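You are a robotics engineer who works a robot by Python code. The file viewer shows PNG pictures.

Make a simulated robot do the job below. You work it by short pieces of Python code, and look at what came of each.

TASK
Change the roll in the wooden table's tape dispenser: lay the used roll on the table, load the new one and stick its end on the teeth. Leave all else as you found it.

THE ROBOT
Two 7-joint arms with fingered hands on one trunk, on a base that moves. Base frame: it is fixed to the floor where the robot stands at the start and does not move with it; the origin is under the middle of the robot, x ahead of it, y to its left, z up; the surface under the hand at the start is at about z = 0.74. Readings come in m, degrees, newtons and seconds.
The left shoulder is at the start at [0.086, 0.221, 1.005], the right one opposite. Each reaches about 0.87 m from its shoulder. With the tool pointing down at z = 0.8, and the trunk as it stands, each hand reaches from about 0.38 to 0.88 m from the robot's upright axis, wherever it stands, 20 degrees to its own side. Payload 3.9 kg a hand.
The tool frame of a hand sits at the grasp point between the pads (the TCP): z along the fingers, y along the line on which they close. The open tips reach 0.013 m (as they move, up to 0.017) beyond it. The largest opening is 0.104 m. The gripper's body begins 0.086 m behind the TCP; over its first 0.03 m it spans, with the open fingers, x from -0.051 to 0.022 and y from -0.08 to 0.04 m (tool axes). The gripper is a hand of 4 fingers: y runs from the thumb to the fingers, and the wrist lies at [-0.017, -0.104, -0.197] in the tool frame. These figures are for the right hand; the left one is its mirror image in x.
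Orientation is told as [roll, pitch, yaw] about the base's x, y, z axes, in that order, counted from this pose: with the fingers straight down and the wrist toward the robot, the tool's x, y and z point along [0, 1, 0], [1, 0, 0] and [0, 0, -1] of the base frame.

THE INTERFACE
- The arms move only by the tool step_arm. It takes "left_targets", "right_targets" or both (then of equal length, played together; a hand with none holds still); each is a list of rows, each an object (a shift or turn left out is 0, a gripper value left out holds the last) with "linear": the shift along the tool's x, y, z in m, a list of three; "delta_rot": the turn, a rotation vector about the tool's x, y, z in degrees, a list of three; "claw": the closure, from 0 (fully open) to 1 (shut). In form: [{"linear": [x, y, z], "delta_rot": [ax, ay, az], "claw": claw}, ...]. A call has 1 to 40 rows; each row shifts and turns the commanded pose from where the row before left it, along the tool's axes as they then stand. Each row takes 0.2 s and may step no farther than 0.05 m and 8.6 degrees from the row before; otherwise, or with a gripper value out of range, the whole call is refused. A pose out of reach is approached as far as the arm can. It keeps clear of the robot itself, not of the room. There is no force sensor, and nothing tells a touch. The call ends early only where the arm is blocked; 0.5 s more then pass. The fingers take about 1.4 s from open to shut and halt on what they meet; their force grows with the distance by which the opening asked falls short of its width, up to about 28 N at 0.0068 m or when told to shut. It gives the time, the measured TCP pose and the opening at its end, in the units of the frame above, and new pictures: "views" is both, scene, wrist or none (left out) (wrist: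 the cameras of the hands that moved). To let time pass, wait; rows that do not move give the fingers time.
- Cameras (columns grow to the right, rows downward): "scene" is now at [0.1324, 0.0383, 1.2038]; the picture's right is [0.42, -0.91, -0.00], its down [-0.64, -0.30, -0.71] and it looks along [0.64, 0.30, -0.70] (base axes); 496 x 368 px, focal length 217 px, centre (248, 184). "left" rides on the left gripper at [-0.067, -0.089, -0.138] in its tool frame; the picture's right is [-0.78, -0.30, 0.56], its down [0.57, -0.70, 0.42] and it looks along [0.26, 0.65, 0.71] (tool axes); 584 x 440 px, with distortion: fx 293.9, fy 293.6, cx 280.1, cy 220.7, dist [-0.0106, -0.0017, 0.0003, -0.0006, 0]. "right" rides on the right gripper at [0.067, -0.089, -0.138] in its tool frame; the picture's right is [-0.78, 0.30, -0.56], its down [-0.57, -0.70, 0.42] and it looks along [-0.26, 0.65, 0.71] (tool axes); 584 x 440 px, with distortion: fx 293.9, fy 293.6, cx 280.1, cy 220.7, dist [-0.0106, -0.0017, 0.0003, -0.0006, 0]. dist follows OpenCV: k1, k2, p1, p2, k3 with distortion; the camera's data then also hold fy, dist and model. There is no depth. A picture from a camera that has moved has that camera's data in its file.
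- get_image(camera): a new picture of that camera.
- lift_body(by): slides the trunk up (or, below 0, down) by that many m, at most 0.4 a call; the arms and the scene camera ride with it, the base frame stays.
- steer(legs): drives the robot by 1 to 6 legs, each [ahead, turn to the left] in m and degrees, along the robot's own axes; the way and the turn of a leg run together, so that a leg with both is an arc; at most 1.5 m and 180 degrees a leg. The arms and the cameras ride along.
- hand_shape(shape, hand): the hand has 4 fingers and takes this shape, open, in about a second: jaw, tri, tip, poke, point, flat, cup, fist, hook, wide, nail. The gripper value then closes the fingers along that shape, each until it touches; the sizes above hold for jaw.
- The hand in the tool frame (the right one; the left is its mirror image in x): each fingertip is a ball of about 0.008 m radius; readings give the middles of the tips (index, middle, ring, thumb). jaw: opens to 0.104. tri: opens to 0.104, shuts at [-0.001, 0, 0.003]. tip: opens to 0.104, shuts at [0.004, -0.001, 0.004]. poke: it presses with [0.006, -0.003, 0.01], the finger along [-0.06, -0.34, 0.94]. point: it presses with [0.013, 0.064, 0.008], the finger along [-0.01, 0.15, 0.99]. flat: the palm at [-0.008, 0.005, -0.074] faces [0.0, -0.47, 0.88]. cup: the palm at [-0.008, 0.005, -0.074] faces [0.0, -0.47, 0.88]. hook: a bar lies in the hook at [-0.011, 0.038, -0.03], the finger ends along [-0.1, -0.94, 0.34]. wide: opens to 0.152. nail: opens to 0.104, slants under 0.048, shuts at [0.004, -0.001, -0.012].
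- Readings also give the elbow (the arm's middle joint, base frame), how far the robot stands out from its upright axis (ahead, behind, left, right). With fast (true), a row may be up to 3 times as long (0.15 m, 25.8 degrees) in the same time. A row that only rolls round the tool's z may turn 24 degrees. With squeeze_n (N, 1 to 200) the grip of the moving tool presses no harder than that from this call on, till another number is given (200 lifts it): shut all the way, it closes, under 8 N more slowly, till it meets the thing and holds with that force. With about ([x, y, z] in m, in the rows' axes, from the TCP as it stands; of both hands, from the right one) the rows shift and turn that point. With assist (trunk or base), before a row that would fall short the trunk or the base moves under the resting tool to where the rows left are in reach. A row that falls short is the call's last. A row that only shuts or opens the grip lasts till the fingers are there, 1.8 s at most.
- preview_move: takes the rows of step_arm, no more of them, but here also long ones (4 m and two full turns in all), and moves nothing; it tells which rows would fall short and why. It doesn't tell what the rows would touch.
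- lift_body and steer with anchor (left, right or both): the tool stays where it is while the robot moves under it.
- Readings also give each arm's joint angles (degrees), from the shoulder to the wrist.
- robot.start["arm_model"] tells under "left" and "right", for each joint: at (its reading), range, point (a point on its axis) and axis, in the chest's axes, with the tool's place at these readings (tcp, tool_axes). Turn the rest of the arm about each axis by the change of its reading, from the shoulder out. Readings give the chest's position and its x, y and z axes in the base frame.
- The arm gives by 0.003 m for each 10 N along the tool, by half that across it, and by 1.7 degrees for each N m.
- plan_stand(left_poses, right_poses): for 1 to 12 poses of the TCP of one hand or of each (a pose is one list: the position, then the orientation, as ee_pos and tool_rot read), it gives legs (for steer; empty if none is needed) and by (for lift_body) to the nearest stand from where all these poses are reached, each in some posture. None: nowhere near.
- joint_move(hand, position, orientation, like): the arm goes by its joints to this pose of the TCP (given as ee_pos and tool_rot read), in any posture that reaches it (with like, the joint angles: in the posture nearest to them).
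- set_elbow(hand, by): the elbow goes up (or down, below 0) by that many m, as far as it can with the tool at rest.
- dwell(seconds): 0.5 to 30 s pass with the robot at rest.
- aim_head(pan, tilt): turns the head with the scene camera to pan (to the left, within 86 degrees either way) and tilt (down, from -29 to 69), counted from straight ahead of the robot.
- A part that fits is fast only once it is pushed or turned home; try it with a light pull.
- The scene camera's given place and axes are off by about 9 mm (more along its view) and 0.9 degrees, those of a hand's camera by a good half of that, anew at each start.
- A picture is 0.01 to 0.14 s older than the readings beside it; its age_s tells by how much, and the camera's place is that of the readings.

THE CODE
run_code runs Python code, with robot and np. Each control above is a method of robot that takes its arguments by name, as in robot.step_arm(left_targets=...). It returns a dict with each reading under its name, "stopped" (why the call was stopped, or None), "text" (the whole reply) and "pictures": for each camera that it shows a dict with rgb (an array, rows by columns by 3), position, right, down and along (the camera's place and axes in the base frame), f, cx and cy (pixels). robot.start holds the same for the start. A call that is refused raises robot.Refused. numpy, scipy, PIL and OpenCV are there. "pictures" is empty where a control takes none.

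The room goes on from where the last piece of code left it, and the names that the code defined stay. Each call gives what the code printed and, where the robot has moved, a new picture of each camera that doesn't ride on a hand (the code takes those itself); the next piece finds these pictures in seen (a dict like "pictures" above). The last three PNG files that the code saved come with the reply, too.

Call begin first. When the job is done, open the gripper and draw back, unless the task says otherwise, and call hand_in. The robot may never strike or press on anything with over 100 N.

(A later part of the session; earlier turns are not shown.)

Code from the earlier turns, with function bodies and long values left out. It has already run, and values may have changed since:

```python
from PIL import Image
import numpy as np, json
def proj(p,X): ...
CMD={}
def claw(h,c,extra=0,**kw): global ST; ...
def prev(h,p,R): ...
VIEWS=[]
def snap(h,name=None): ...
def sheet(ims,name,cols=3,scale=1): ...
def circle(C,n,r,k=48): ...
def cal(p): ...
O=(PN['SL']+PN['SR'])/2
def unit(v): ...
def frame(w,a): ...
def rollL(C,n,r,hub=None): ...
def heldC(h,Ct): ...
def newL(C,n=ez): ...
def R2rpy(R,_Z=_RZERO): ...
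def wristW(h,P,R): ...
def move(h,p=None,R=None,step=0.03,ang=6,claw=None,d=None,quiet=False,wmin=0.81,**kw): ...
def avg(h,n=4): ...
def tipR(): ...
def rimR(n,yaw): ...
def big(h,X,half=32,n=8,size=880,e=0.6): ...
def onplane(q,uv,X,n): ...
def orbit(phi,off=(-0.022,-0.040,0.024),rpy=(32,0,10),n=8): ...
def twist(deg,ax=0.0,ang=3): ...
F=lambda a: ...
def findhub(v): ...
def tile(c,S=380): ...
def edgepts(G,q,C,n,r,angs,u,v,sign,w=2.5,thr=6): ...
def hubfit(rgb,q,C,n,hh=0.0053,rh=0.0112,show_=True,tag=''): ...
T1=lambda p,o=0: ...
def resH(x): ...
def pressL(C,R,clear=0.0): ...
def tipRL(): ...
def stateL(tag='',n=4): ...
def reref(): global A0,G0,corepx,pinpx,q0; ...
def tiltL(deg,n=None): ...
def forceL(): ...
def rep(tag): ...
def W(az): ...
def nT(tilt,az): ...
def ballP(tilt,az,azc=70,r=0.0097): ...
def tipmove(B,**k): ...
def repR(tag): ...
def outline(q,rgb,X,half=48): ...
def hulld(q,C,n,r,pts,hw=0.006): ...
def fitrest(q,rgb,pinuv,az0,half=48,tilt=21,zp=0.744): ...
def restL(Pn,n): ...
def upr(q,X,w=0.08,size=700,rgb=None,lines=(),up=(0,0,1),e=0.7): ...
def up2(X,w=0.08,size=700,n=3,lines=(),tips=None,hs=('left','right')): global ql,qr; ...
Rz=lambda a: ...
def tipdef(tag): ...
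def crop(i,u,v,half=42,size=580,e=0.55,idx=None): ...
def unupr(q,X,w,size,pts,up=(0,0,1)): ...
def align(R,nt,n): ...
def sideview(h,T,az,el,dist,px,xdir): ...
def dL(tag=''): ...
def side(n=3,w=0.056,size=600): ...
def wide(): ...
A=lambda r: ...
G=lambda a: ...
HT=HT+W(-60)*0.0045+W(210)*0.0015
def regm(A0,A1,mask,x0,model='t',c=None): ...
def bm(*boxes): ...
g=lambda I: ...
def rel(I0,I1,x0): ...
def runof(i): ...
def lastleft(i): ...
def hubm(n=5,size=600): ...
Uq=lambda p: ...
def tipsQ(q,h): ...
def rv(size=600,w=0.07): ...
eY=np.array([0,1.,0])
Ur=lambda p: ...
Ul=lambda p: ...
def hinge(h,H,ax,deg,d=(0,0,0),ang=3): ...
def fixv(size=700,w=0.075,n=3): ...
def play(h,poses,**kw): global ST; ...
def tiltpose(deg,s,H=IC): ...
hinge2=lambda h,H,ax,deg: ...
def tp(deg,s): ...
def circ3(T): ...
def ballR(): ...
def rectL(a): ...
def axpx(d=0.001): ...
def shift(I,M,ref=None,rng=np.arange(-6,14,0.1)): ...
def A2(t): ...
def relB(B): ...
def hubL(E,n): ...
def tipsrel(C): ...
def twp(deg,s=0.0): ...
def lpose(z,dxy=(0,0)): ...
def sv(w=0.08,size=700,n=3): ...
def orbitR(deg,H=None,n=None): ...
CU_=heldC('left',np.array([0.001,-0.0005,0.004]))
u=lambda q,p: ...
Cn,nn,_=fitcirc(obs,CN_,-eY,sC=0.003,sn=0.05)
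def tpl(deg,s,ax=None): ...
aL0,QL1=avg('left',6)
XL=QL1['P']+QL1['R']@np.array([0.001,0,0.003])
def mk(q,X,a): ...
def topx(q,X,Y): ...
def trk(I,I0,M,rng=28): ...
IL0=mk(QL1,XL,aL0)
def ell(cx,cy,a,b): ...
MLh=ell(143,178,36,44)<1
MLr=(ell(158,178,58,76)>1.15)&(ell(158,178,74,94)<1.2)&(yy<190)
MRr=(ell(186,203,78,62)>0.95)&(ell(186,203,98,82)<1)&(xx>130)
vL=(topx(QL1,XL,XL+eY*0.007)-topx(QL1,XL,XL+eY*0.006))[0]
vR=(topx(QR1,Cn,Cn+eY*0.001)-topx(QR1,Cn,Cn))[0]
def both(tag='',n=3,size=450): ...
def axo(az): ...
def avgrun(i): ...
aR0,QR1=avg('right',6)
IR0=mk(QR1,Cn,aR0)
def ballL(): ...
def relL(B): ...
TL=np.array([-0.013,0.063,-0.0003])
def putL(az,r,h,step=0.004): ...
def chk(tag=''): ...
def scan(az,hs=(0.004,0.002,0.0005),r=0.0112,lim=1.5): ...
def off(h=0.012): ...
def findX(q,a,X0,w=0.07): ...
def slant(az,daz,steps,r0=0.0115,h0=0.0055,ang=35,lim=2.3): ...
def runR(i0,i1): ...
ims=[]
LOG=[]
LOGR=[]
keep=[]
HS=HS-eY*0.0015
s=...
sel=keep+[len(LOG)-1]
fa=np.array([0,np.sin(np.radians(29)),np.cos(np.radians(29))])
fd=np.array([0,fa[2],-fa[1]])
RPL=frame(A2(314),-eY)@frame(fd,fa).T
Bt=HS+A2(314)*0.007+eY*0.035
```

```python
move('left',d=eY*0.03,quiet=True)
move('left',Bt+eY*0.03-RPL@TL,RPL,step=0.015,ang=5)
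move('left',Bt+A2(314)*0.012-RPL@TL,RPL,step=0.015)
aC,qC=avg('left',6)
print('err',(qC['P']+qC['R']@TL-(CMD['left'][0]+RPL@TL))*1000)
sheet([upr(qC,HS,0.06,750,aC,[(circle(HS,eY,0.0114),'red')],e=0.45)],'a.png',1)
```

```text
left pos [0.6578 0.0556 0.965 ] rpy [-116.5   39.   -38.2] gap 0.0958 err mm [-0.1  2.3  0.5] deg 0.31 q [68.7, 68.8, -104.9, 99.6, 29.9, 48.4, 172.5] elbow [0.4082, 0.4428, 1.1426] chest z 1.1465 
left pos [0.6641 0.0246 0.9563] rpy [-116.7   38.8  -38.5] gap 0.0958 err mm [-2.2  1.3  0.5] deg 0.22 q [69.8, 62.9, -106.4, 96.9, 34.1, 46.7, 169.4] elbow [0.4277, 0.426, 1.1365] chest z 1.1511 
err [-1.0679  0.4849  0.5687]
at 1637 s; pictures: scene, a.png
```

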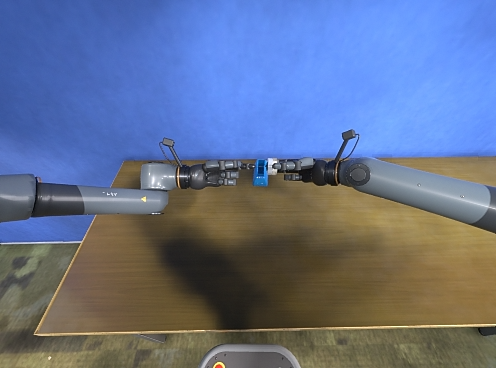

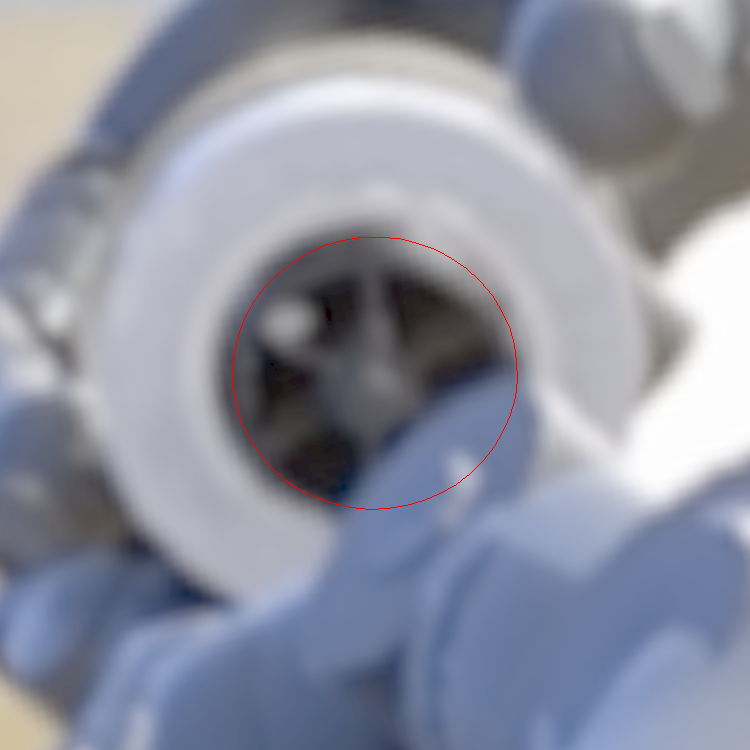

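```python
HS=HS+[0.0002,0,-0.0006];EB=np.array([-0.0008,0.0006,0.0005])
LOG=[];LOGR=[]
putL(314,0.0072,0.018,0.008)
for h in (0.010,0.007,0.005,0.003,0.001,-0.001):
    putL(314,0.0072,h);s,g_,lag=chk()
    if abs(g_)>3.0: break
sheet(LOG[-4:]+LOGR[-4:],'a.png',min(4,len(LOG)))
```

```text
cmd h 10.0 ball r 7.2 az 318 h 9.2 | hub deeper 0.2 (0.90) roll in grip 1.8 (0.97) R [-0.8  0.6 -0.2] 0.0398
 cmd h 7.0 ball r 7.8 az 313 h 6.8 | hub deeper 0.2 (0.91) roll in grip 1.8 (0.97) R [-0.8  0.5 -0.2] 0.0398
 cmd h 5.0 ball r 8.1 az 315 h 5.0 | hub deeper 0.2 (0.91) roll in grip 2.1 (0.97) R [ 0.6 -0.  -0.5] 0.0405
 cmd h 3.0 ball r 8.1 az 314 h 4.0 | hub deeper 0.2 (0.89) roll in grip 2.1 (0.97) R [-0.3 -0.8  0.2] 0.0405
 cmd h 1.0 ball r 8.4 az 316 h 1.8 | hub deeper 0.2 (0.89) roll in grip 2.4 (0.97) R [-0.4 -1.1  0.4] 0.0405
 cmd h -1.0 ball r 9.5 az 316 h 0.4 | hub deeper 0.2 (0.88) roll in grip 2.4 (0.97) R [ 0.  -1.2 -0.5] 0.0402
at 1643 s; pictures: scene, a.png
```

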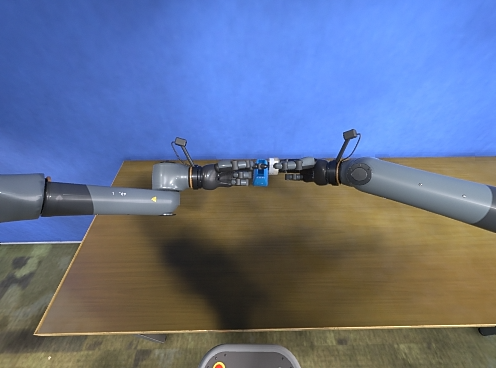

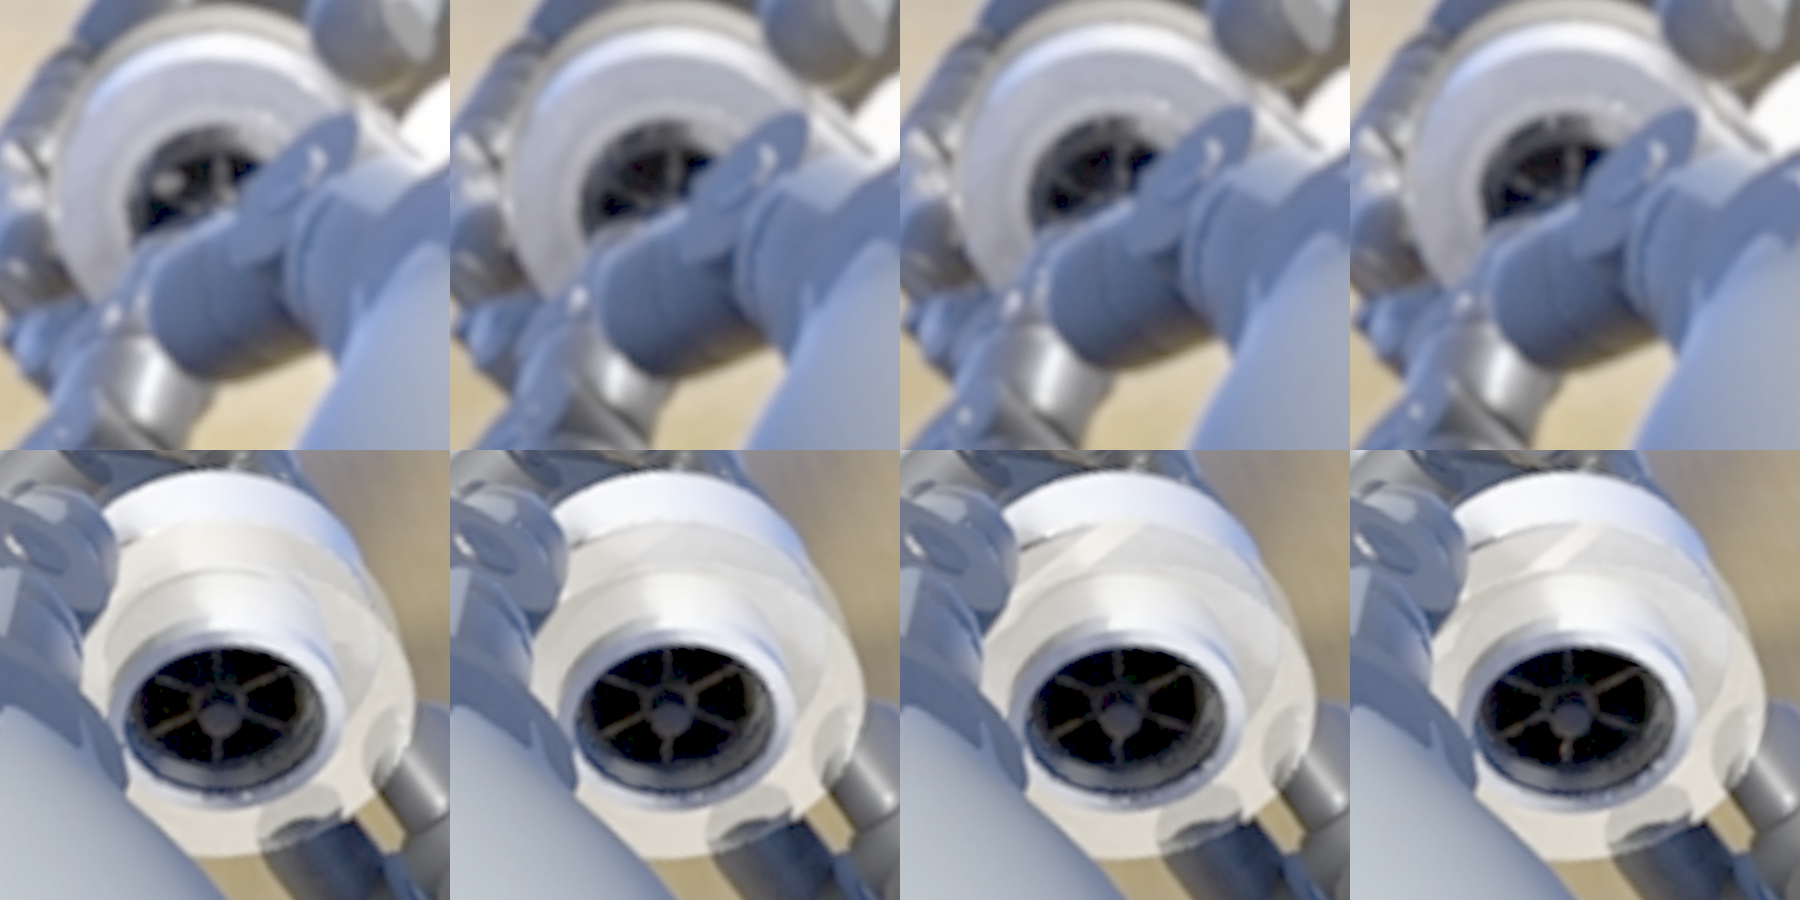

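```python
LOG=[];LOGR=[]
for r,h in ((0.0045,-0.001),(0.003,-0.0035)):
    putL(314,r,h);s,g_,lag=chk()
    if abs(g_)>3.1: break
if s<1.2:
    putL(314,0.007,0.006);off(0.03);chk('off')
sheet(LOG[-4:]+LOGR[-4:],'a.png',min(4,len(LOG)))
```

```text
cmd h -1.0 ball r 7.1 az 309 h 0.6 | hub deeper 0.2 (0.88) roll in grip 2.6 (0.97) R [-0.1 -1.1 -0.4] 0.0409
 cmd h -3.5 ball r 5.7 az 312 h -0.6 | hub deeper 0.2 (0.89) roll in grip 2.9 (0.97) R [ 0.5 -2.2  0.4] 0.0405
off cmd h 30.0 ball r 7.5 az 314 h 29.6 | hub deeper 0.2 (0.89) roll in grip 1.8 (0.97) R [-0.3  0.2 -0.2] 0.0398
at 1647 s; pictures: scene, a.png
```

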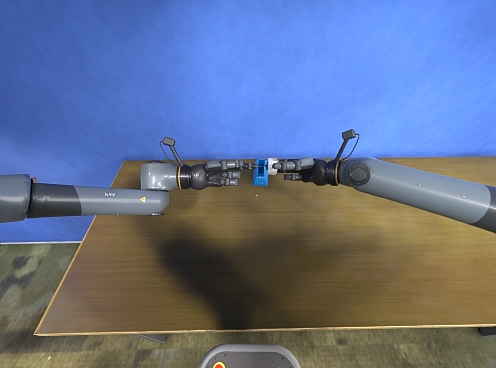

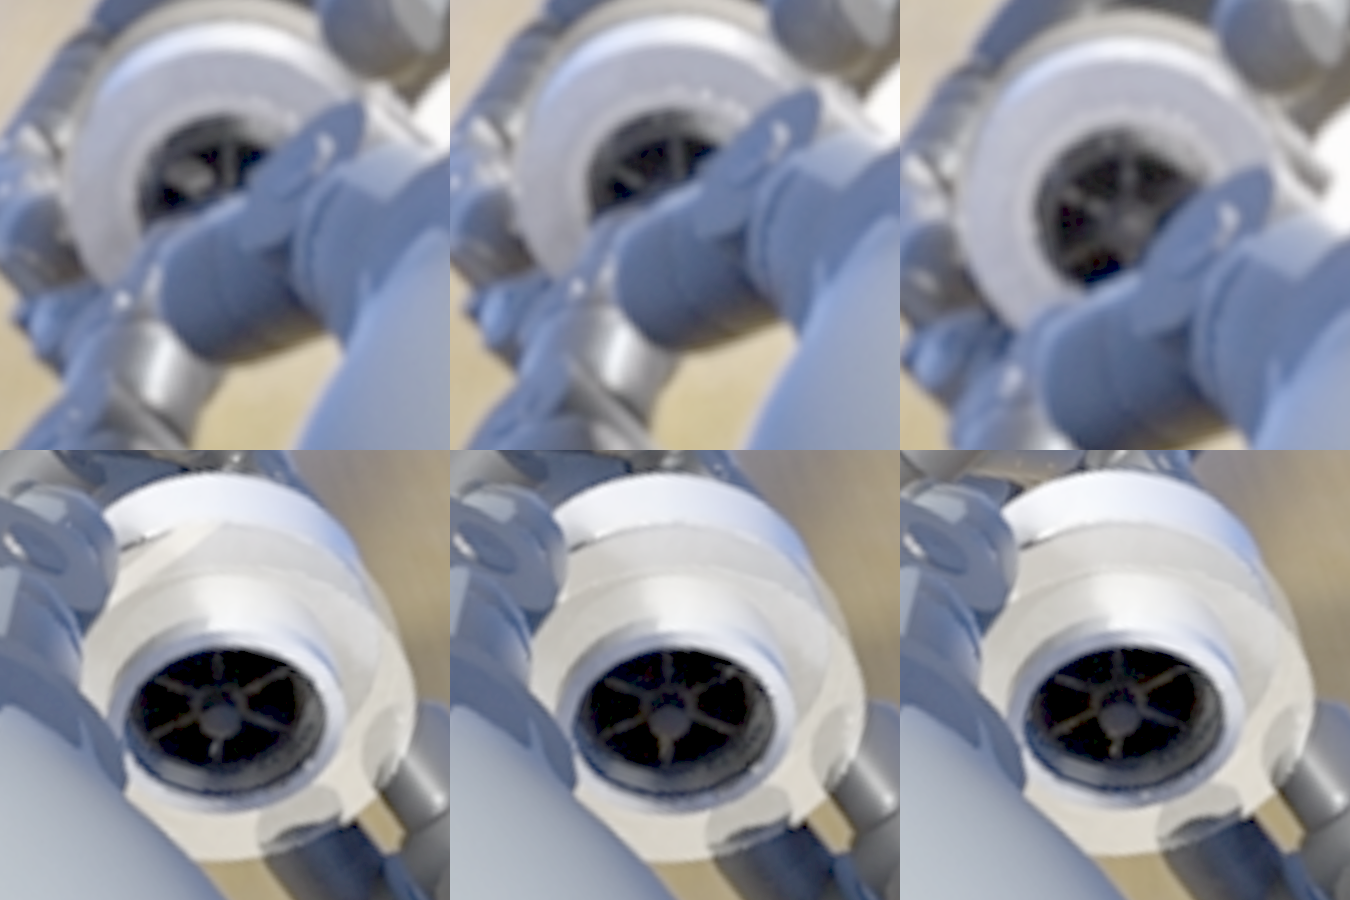

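```python
best=[]
for i,v in enumerate(VIEWS):
    try: q=cal(v)
    except Exception: continue
    d=np.linalg.norm(q['position']-O)
    uv=proj(q,O)[0]
    if d<0.19 and 40<uv[0]<544 and 40<uv[1]<400 and (O-q['position'])@q['along']>0: best.append((i,v['hand'],round(d,3),np.round(unit(q['position']-O),2)))
print(len(best));print(best[::3][:30])
```

```text
7
[(39, 'right', np.float64(0.179), array([-0.83, -0.19,  0.53])), (43, 'right', np.float64(0.179), array([-0.83, -0.19,  0.53])), (47, 'right', np.float64(0.179), array([-0.83, -0.19,  0.53]))]
at 1647 s; pictures: none, as the robot has not moved
```

```python
cand=[]
for i,v in enumerate(VIEWS[:700]):
    try: q=cal(v)
    except Exception: continue
    d=np.linalg.norm(q['position']-O);uv=proj(q,O)[0]
    if d<0.30 and 60<uv[0]<524 and 50<uv[1]<390 and (O-q['position'])@q['along']>0: cand.append((i,v['hand'],round(float(d),3),np.round(unit(q['position']-O),2)))
sel=[];
for c in cand:
    if all(np.linalg.norm(c[3]-s[3])>0.2 for s in sel): sel.append(c)
print(sel)
ims=[upr(cal(VIEWS[c[0]]),O-[0.015,0,0.01],0.16,600,None,e=0.8) for c in sel[:6]]
sheet(ims,'a.png',3)
```

```text
[(0, 'right', 0.207, array([-0.75, -0.18,  0.63])), (5, 'right', 0.221, array([-0.58,  0.07,  0.81])), (9, 'right', 0.224, array([-0.43, -0.34,  0.84])), (17, 'left', 0.237, array([-0.73,  0.14,  0.67])), (22, 'left', 0.277, array([-0.57,  0.52,  0.64])), (48, 'left', 0.214, array([-0.51,  0.37,  0.77])), (55, 'right', 0.258, array([-0.84,  0.2 ,  0.51])), (65, 'right', 0.299, array([-0.8 ,  0.5 ,  0.33])), (91, 'right', 0.263, array([-0.81, -0.38,  0.44])), (109, 'right', 0.255, array([-0.82, -0.52,  0.23])), (126, 'left', 0.272, array([-0.92, -0.15,  0.35]))]
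at 1647 s; pictures: a.png
```

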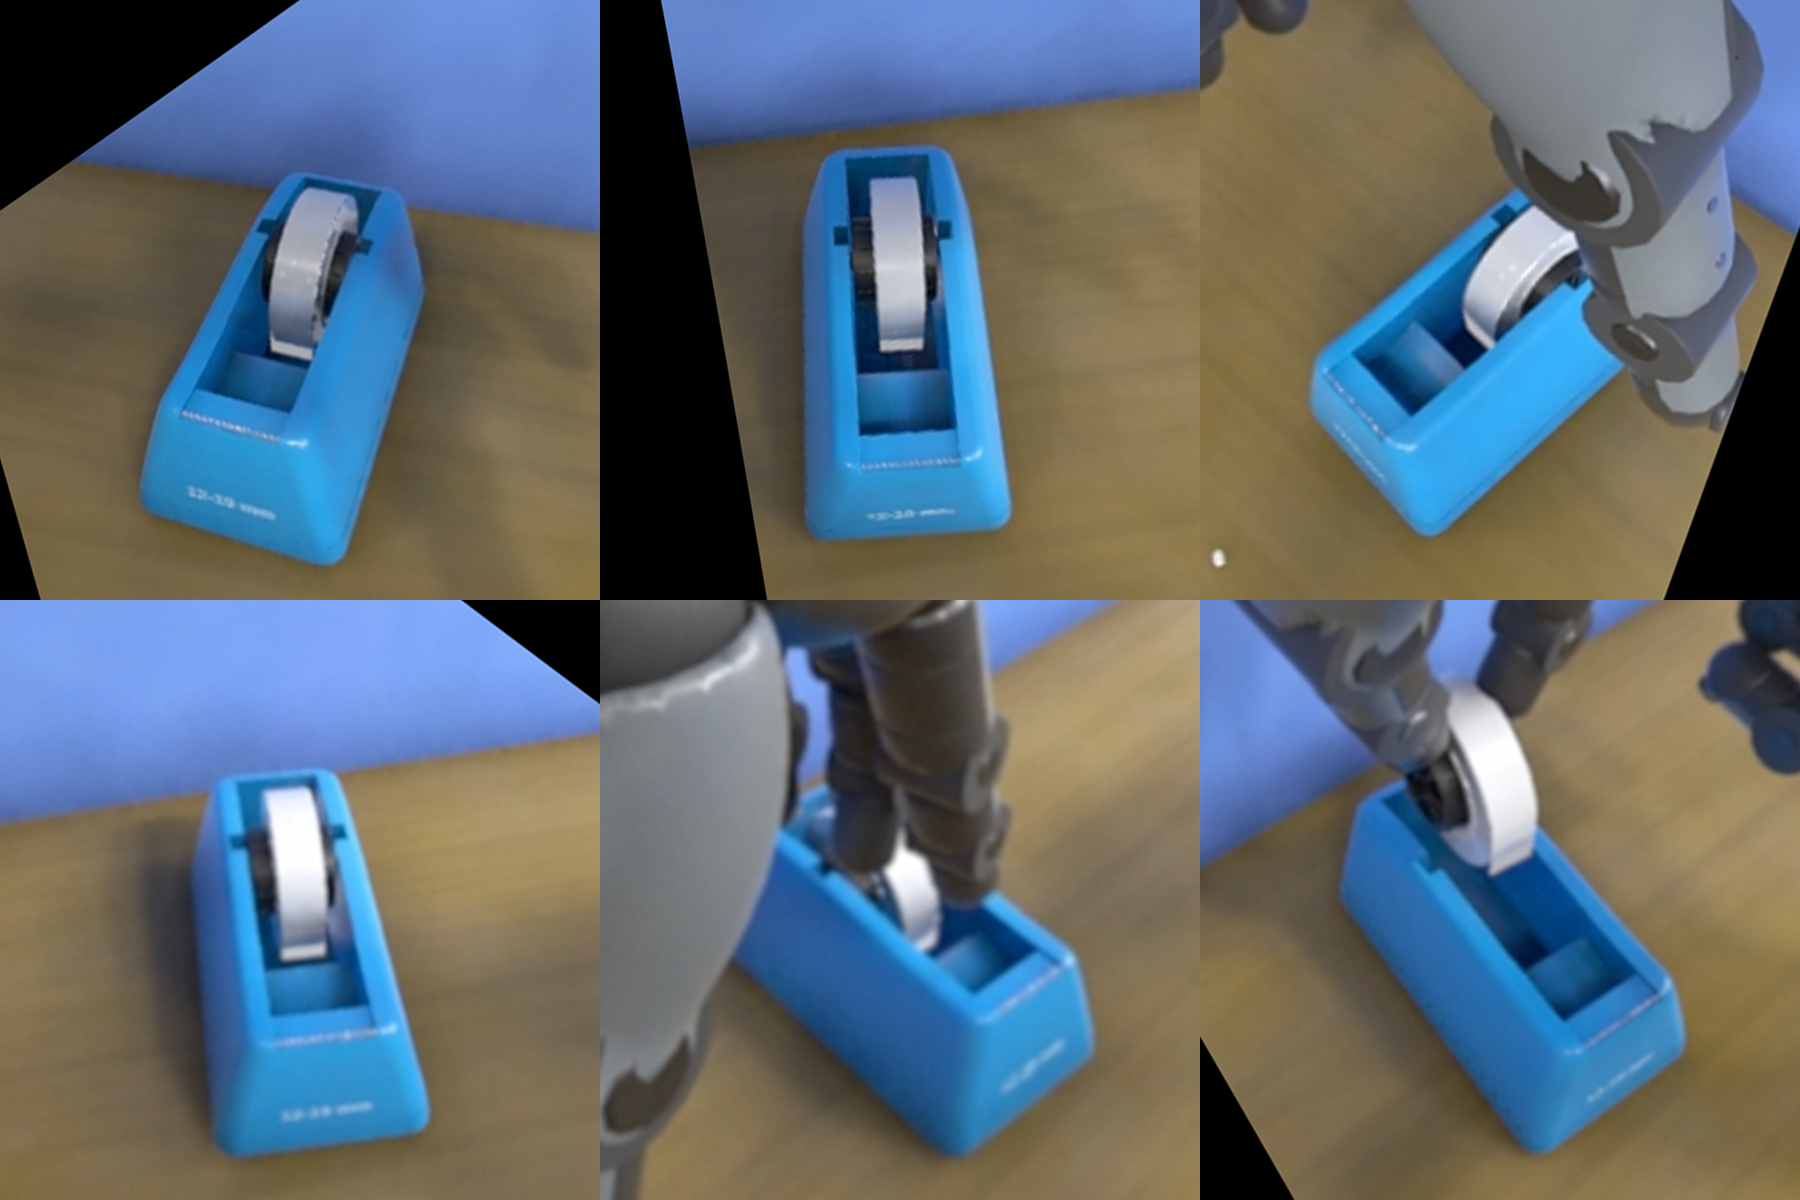

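```python
move('left',d=eY*0.04,quiet=True)
move('left',[0.70,0.05,0.94],[-90,-45,0],step=0.02,ang=6)
ST=robot.hand_shape(shape='tri',hand='left');claw('left',0.42)
move('left',[0.7003,-0.025,0.9398],step=0.015)
aA,qA=avg('left',5)
CUe=np.array([0.7008,-0.0532,0.9385])
sheet([upr(qA,CUe,0.07,750,aA,rollL(CUe,eY,0.0223),e=0.6),upr(QL1,CUe,0.07,750,aL0,rollL(CU_,eY,0.0223),e=0.6)],'a.png',2)
```

```text
left pos [0.6998 0.0515 0.9402] rpy [-89.7 -44.7  -0.3] gap 0.0 err mm [-0.2  1.5  0.2] deg 0.38 q [35.9, 52.0, -69.4, 89.3, 42.7, 53.5, 67.5] elbow [0.3714, 0.4145, 1.0073] chest z 1.1506 
left gap 0.0608 tips [[-0.0098, 0.0374, 0.0047], [0.0108, 0.0376, 0.0034], [0.0299, -0.0078, -0.0537], [0.0004, -0.0384, 0.0026]] None
left pos [ 0.7001 -0.0229  0.9397] rpy [-89.7 -45.3  -0.2] gap 0.0608 err mm [-0.2  2.1 -0.1] deg 0.37 q [37.6, 43.2, -69.3, 88.9, 44.9, 47.1, 60.8] elbow [0.3863, 0.3791, 0.9843] chest z 1.1505
at 1656 s; pictures: scene, a.png
```

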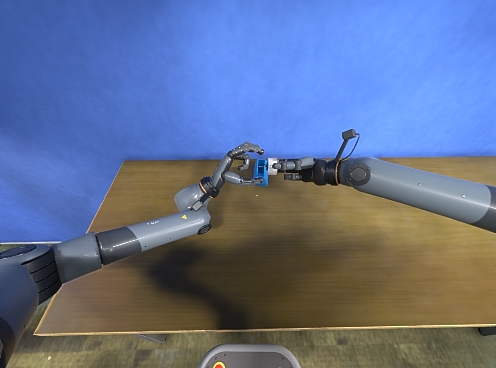

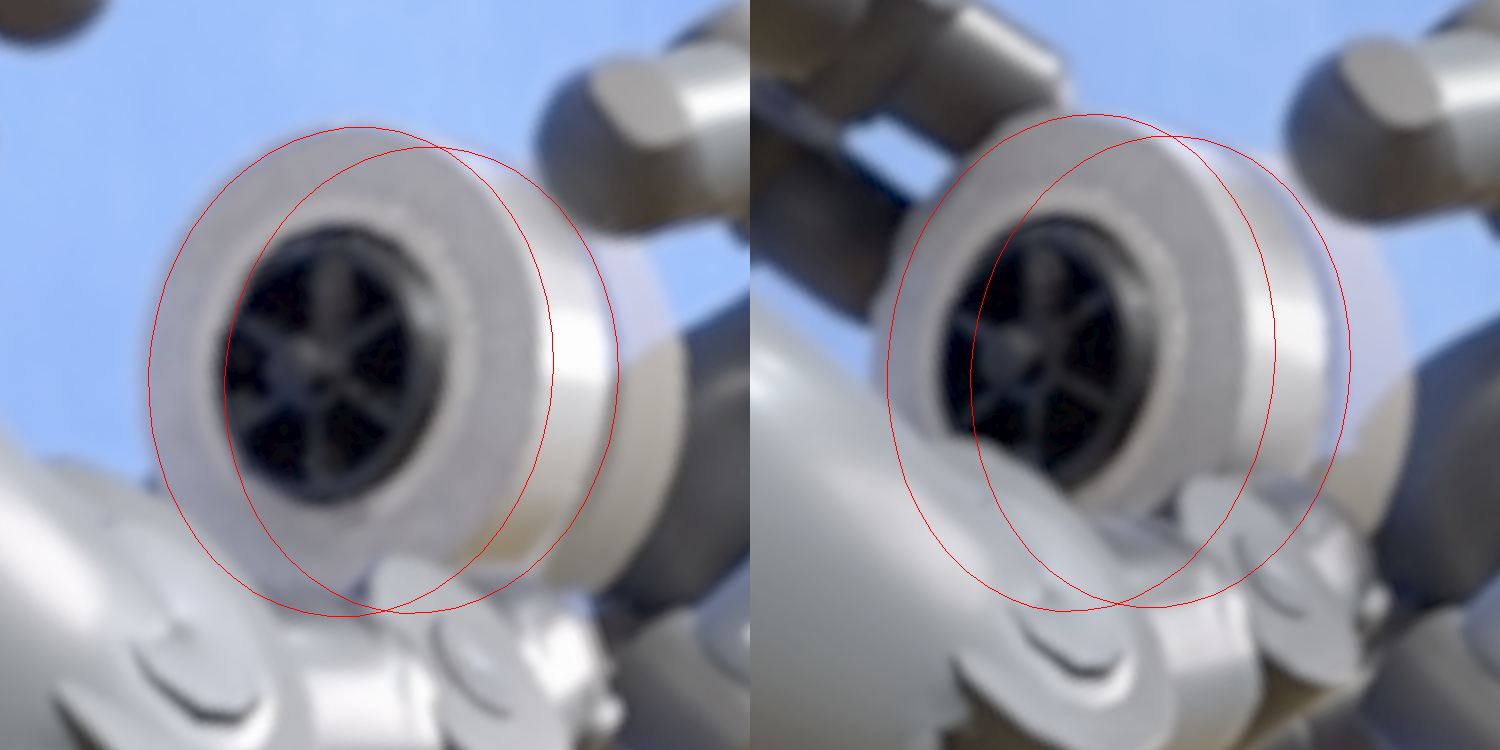

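```python
move('left',[0.7003,-0.040,0.9395],step=0.008,quiet=True)
move('left',[0.7003,-0.0490,0.9395],step=0.004)
claw('left',0.53,extra=2)
a,q=avg('left',5)
I=mk(QL1,XL,a);print(trk(I,IL0,MLr),trk(I,IL0,MLh),vL)
sheet([upr(QL1,XL,0.08,700,a,e=0.6),upr(QL1,XL,0.08,700,aL0,e=0.6)],'a.png',2)
```

```text
left pos [ 0.7006 -0.0485  0.9377] rpy [-89.8 -45.1  -0.2] gap 0.0608 err mm [ 0.3  0.5 -1.8] deg 0.18 q [37.9, 39.8, -68.9, 88.1, 45.3, 45.0, 58.9] elbow [0.3934, 0.3674, 0.9784] chest z 1.1505 
left gap 0.0485 tips [[-0.0101, 0.0323, 0.0038], [0.0112, 0.0318, 0.004], [0.0297, -0.0068, -0.0535], [0.0, -0.0338, 0.0027]] None
(array([-2., -3.]), 0.9332475662231445) (array([-2., -2.]), 0.8784476518630981) [-3.9324 -0.4536]
at 1660 s; pictures: scene, a.png
```

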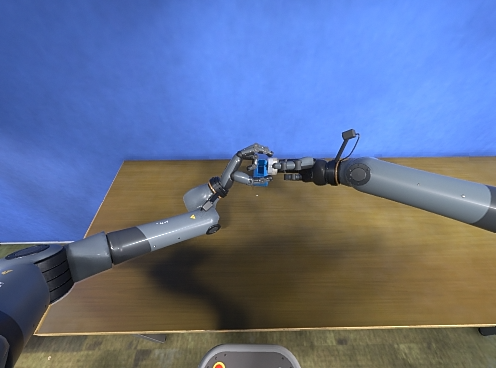

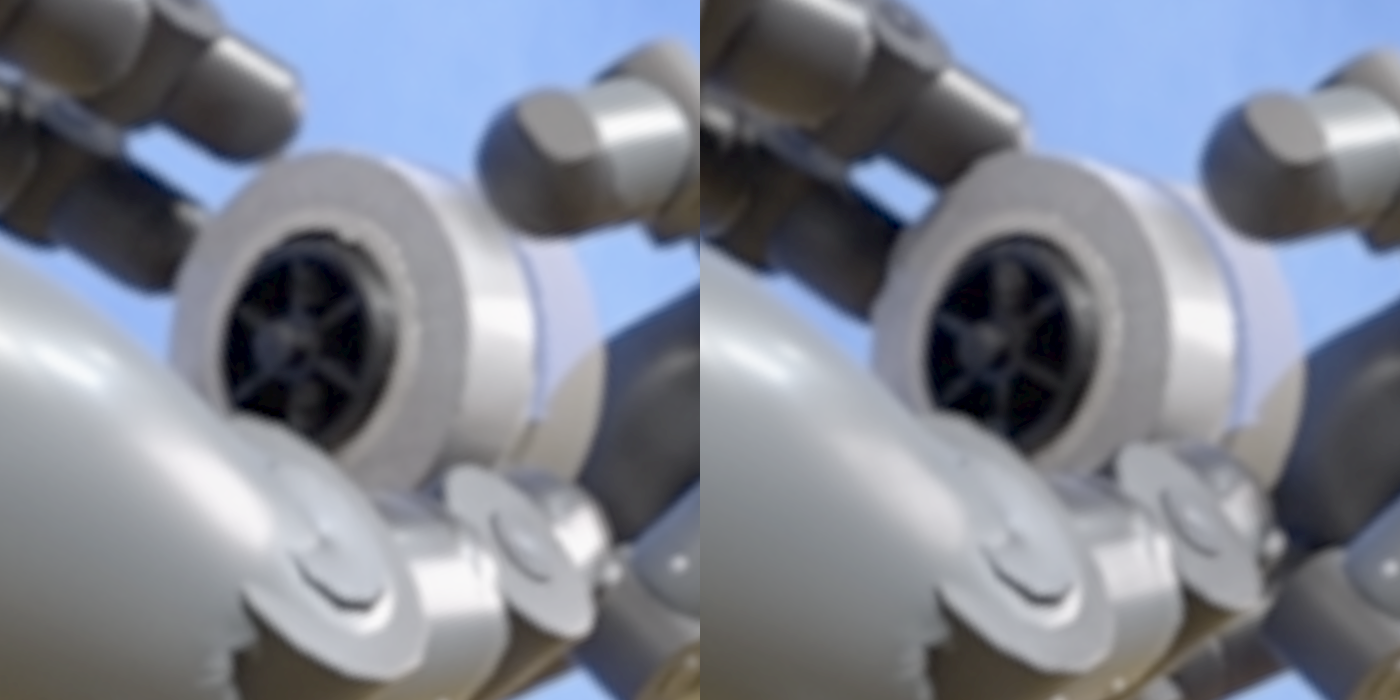

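```python
claw('left',1.0,squeeze_n=12);print(tipRL())
claw('right',0.52,extra=1)
move('right',d=-eY*0.0028,quiet=True)
claw('right',1.0,squeeze_n=10);print(tipR())
ar,qq=avg('right',3);J=mk(QR1,Cn,ar);r2,c=trk(J,IR0,MRr);print('new roll in grip',-(r2@vR)/(vR@vR),c)
move('right',d=-eY*0.016,step=0.002,quiet=True)
move('right',d=-eY*0.03,step=0.01)
ims=up2(Cn-eY*0.02,0.12,700,3)
sheet(ims,'a.png',2)
```

```text
left gap 0.037 tips [[-0.0089, 0.0263, 0.004], [0.0108, 0.0276, 0.0034], [0.0294, -0.0064, -0.0633], [0.0002, -0.0275, 0.0036]] None
28.2
right gap 0.0495 tips [[0.01, 0.0333, 0.0042], [-0.0113, 0.0332, 0.0041], [-0.0297, -0.0065, -0.0559], [0.0001, -0.0335, 0.003]] None
right gap 0.0424 tips [[0.0099, 0.0287, 0.004], [-0.0106, 0.029, 0.0039], [-0.0299, -0.0075, -0.0582], [0.0006, -0.0304, 0.0026]] None
(array([-0.8,  0.1]), np.float64(30.5))
new roll in grip 0.03460873589770196 0.9667180180549622
right pos [ 0.7016 -0.1162  0.9383] rpy [90.1 44.9  0.1] gap 0.0419 err mm [ 0.4 -0.2  0.9] deg 0.13 q [36.5, 76.2, -48.9, 113.0, 123.3, -24.0, 76.5] elbow [0.3251, -0.4872, 1.1047] chest z 1.1505
at 1669 s; pictures: scene, a.png
```

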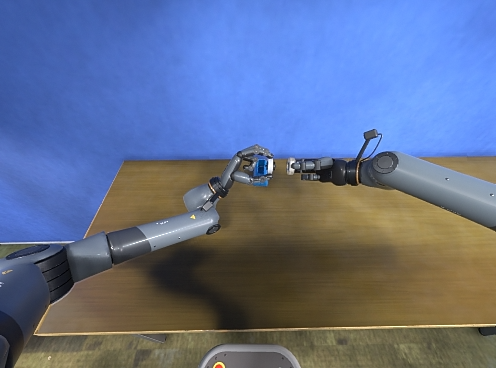

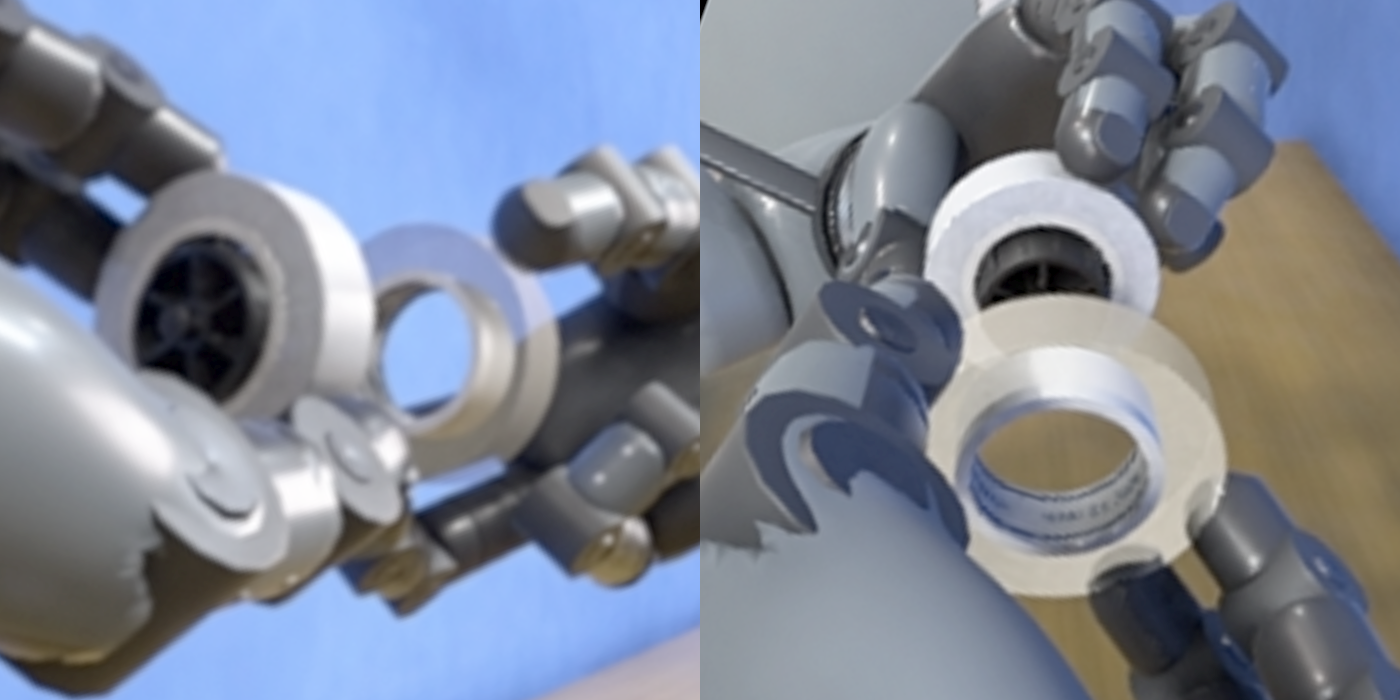

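```python
move('right',[0.65,-0.18,0.88],[45,20,15],step=0.02,ang=6,quiet=True)
move('right',[0.62,-0.15,0.80],[0,0,20],step=0.02,ang=6)
move('right',[0.62,-0.15,0.765],step=0.012,quiet=True)
move('right',[0.62,-0.15,0.7565],step=0.003)
ST=robot.step_arm(right_targets=[{'claw':c} for c in (0.62,0.56,0.5,0.44,0.38)]+[{}])
move('right',d=[0,0,0.04],step=0.012)
a,qr=avg('right',4);NCp=np.array([0.62,-0.151,0.7478])
Image.fromarray(upr(qr,NCp,0.09,700,a,newL(NCp))).save('a.png')
```

```text
right pos [ 0.6209 -0.1492  0.7997] rpy [ 0.   0.  20.1] gap 0.0418 err mm [ 0.9  0.8 -0.3] deg 0.1 q [32.0, 70.9, -64.3, 129.1, 24.3, -52.6, 61.7] elbow [0.3257, -0.4784, 1.0674] chest z 1.148 
right pos [ 0.6199 -0.1495  0.7564] rpy [ 0.   0.1 20. ] gap 0.0418 err mm [-0.1  0.5 -0.1] deg 0.1 q [29.5, 66.8, -67.1, 123.0, 18.4, -49.2, 62.7] elbow [0.3235, -0.4705, 1.0431] chest z 1.148 
right pos [ 0.6193 -0.1488  0.7966] rpy [ 0.1  0.  20. ] gap 0.0641 err mm [-0.7  1.2  0.1] deg 0.1 q [31.9, 70.5, -64.6, 128.6, 24.0, -52.3, 61.7] elbow [0.3209, -0.4764, 1.0652] chest z 1.148
at 1679 s; pictures: scene, a.png
```

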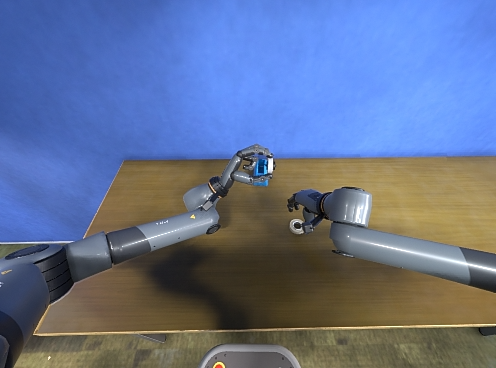

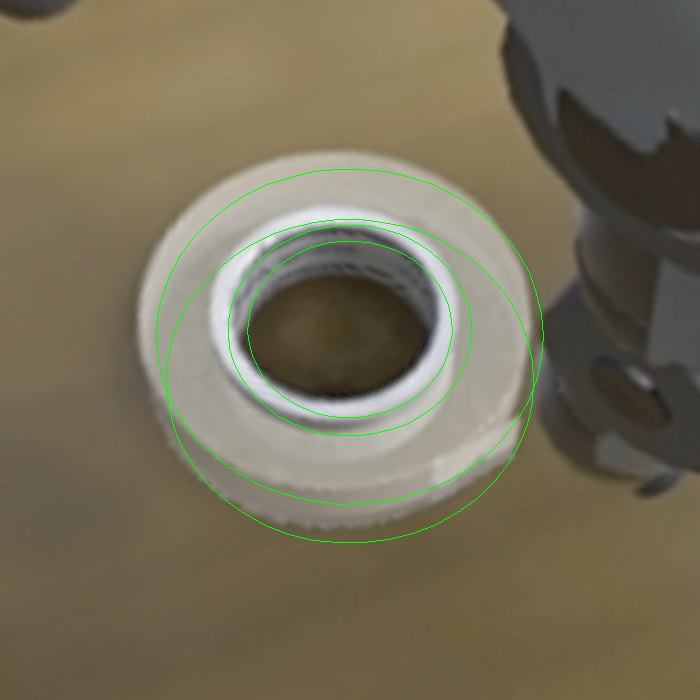

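```python
NCp=np.array([0.623,-0.150,0.7478])
claw('right',0.42)
move('right',[0.65,-0.18,0.88],[45,20,15],step=0.025,ang=7,quiet=True)
move('right',[0.7015,-0.12,0.938],[90,45,0],step=0.025,ang=7,quiet=True)
aA,qA=avg('right',4)
move('right',[0.7015,-0.082,0.938],step=0.015)
aB,qB=avg('right',4)
CU_=heldC('left',np.array([0.001,-0.0005,0.004]));print(CU_)
CUr=CU_+np.array([0.0014,-0.0022,-0.0015])
sheet([upr(q,CUr,0.07,750,a,rollL(CUr,-eY,0.0223,hub=(0.0135,))+[(circle(CUr-eY*0.006,eY,0.0128),'lime')],e=0.7) for a,q in ((aA,qA),(aB,qB))],'a.png',2)
```

```text
right gap 0.0573 tips [[0.0102, 0.037, 0.0037], [-0.0108, 0.0371, 0.0038], [-0.0301, -0.0071, -0.055], [-0.0004, -0.0358, 0.0026]] None
right pos [ 0.6998 -0.0824  0.9359] rpy [90.1 44.7  0. ] gap 0.0602 err mm [-1.7 -0.4 -2.1] deg 0.32 q [45.5, 75.6, -59.8, 116.0, 116.4, -16.9, 85.7] elbow [0.3499, -0.4787, 1.1132] chest z 1.1471 
[ 0.7002 -0.0532  0.9386]
at 1685 s; pictures: scene, a.png
```

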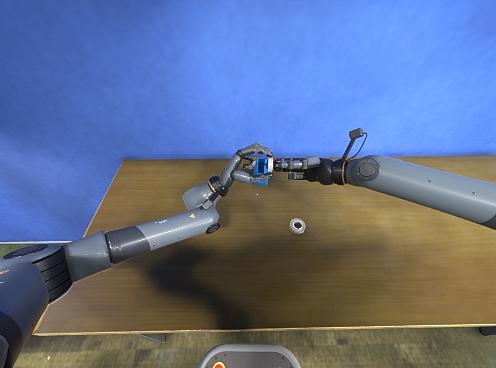

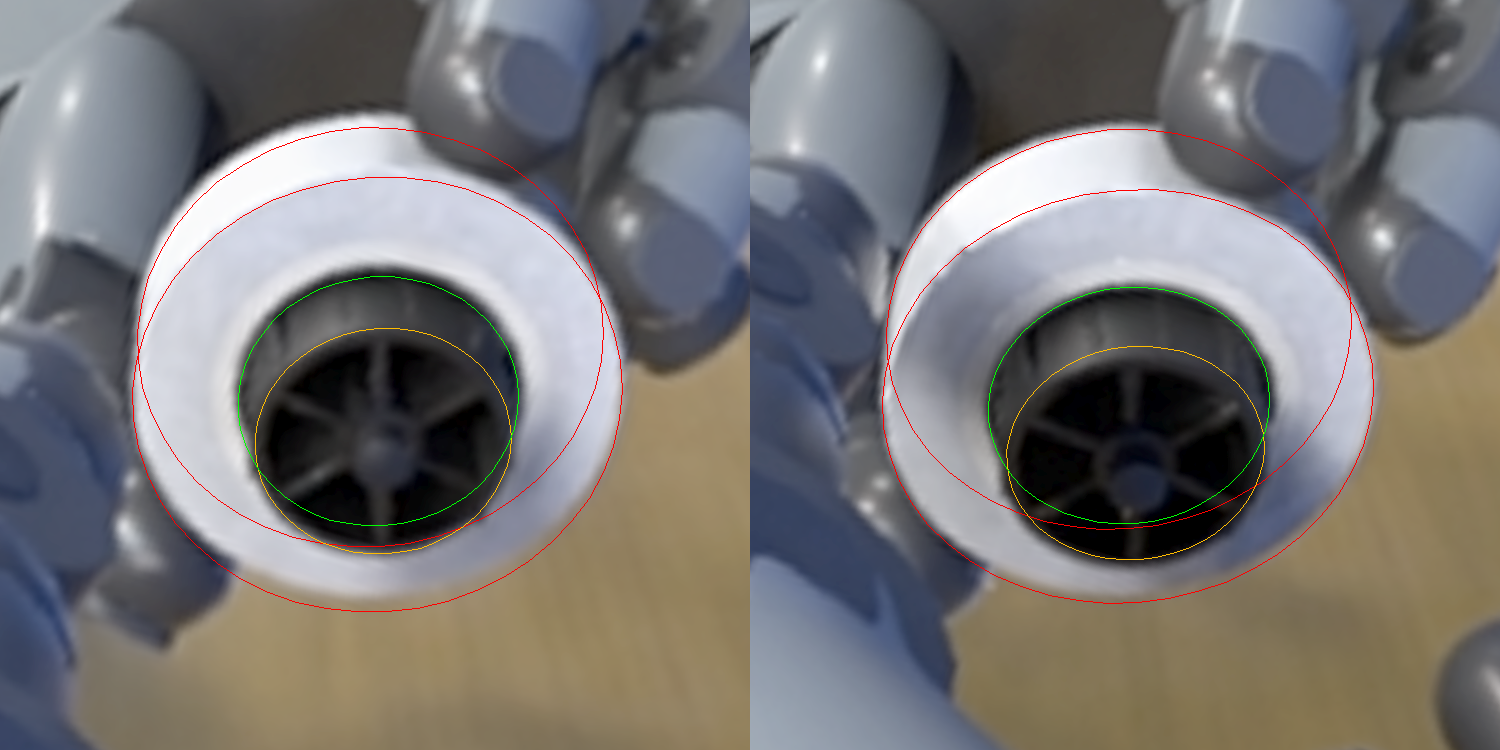

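```python
R=CMD['right'][1];Pg=CUr+[0,0.0003,0.0003]-R@np.array([-0.001,0.0003,0.0042])
move('right',Pg-eY*0.008,step=0.008,quiet=True)
move('right',Pg,step=0.004)
claw('right',0.53,extra=2)
q=cal(snap('right'));T=tipsQ(q,'right')[[0,1,3]]-CUr;print(np.round(T*1000,1),np.round(np.hypot(T[:,0],T[:,2])*1000,1))
ims=up2(CUr,0.10,700,3)
sheet(ims,'a.png',2)
```

```text
right pos [ 0.7031 -0.0581  0.9375] rpy [90.1 44.7 -0.1] gap 0.0602 err mm [ 1.   1.2 -0.9] deg 0.35 q [51.9, 74.0, -67.8, 117.0, 108.4, -12.3, 95.0] elbow [0.3643, -0.4688, 1.1212] chest z 1.1471 
right gap 0.0478 tips [[0.0099, 0.0322, 0.0038], [-0.0113, 0.0324, 0.0043], [-0.0301, -0.0068, -0.0539], [0.0, -0.0324, 0.0028]] None
[[ 30.5   1.2 -14.9]
 [ 15.7   1.7 -30. ]
 [-22.3   0.2  23.7]] [33.9 33.9 32.5]
at 1688 s; pictures: scene, a.png
```

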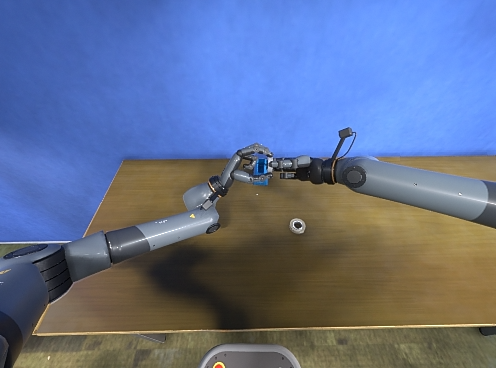

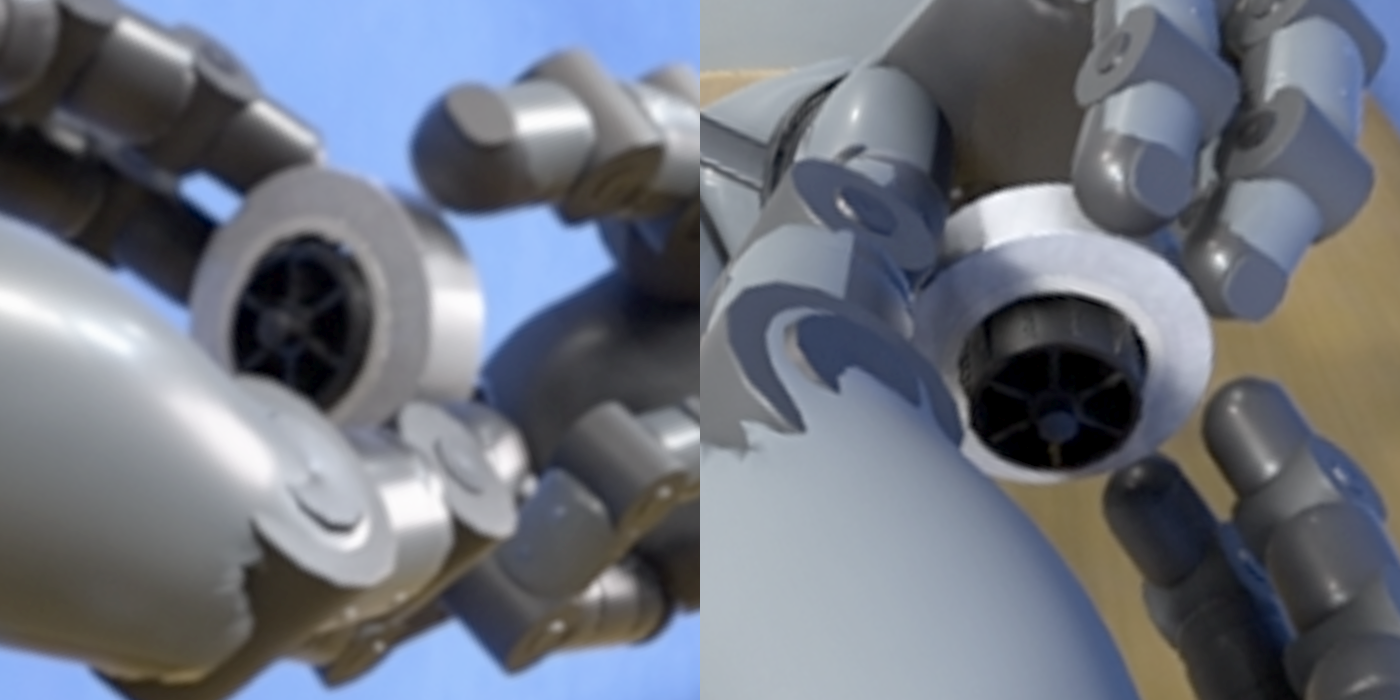

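```python
move('right',d=[-0.0007,-0.0016,0],quiet=True)
claw('right',1.0,squeeze_n=10);print(tipR())
ST=robot.step_arm(left_targets=[{'claw':c} for c in (0.66,0.6,0.54,0.48,0.42)]+[{}])
move('left',d=[0,0.05,0],step=0.012)
ims=up2(CUr,0.10,700,3)
C=heldC('right',np.array([-0.001,0.0003,0.0042]));print(C)
sheet(ims,'a.png',2)
```

```text
right gap 0.0386 tips [[0.0082, 0.0269, 0.0042], [-0.0116, 0.0258, 0.0032], [-0.0297, -0.0061, -0.0596], [0.0, -0.0284, 0.0032]] None
(array([-0.2, -0.1]), np.float64(28.3))
left pos [0.6994 0.0025 0.9393] rpy [-89.7 -45.1  -0.2] gap 0.0607 err mm [-0.9  1.5 -0.2] deg 0.23 q [36.8, 46.8, -68.8, 90.0, 44.0, 48.6, 63.2] elbow [0.3805, 0.3926, 0.9893] chest z 1.1471 
[ 0.7005 -0.0547  0.938 ]
at 1693 s; pictures: scene, a.png
```

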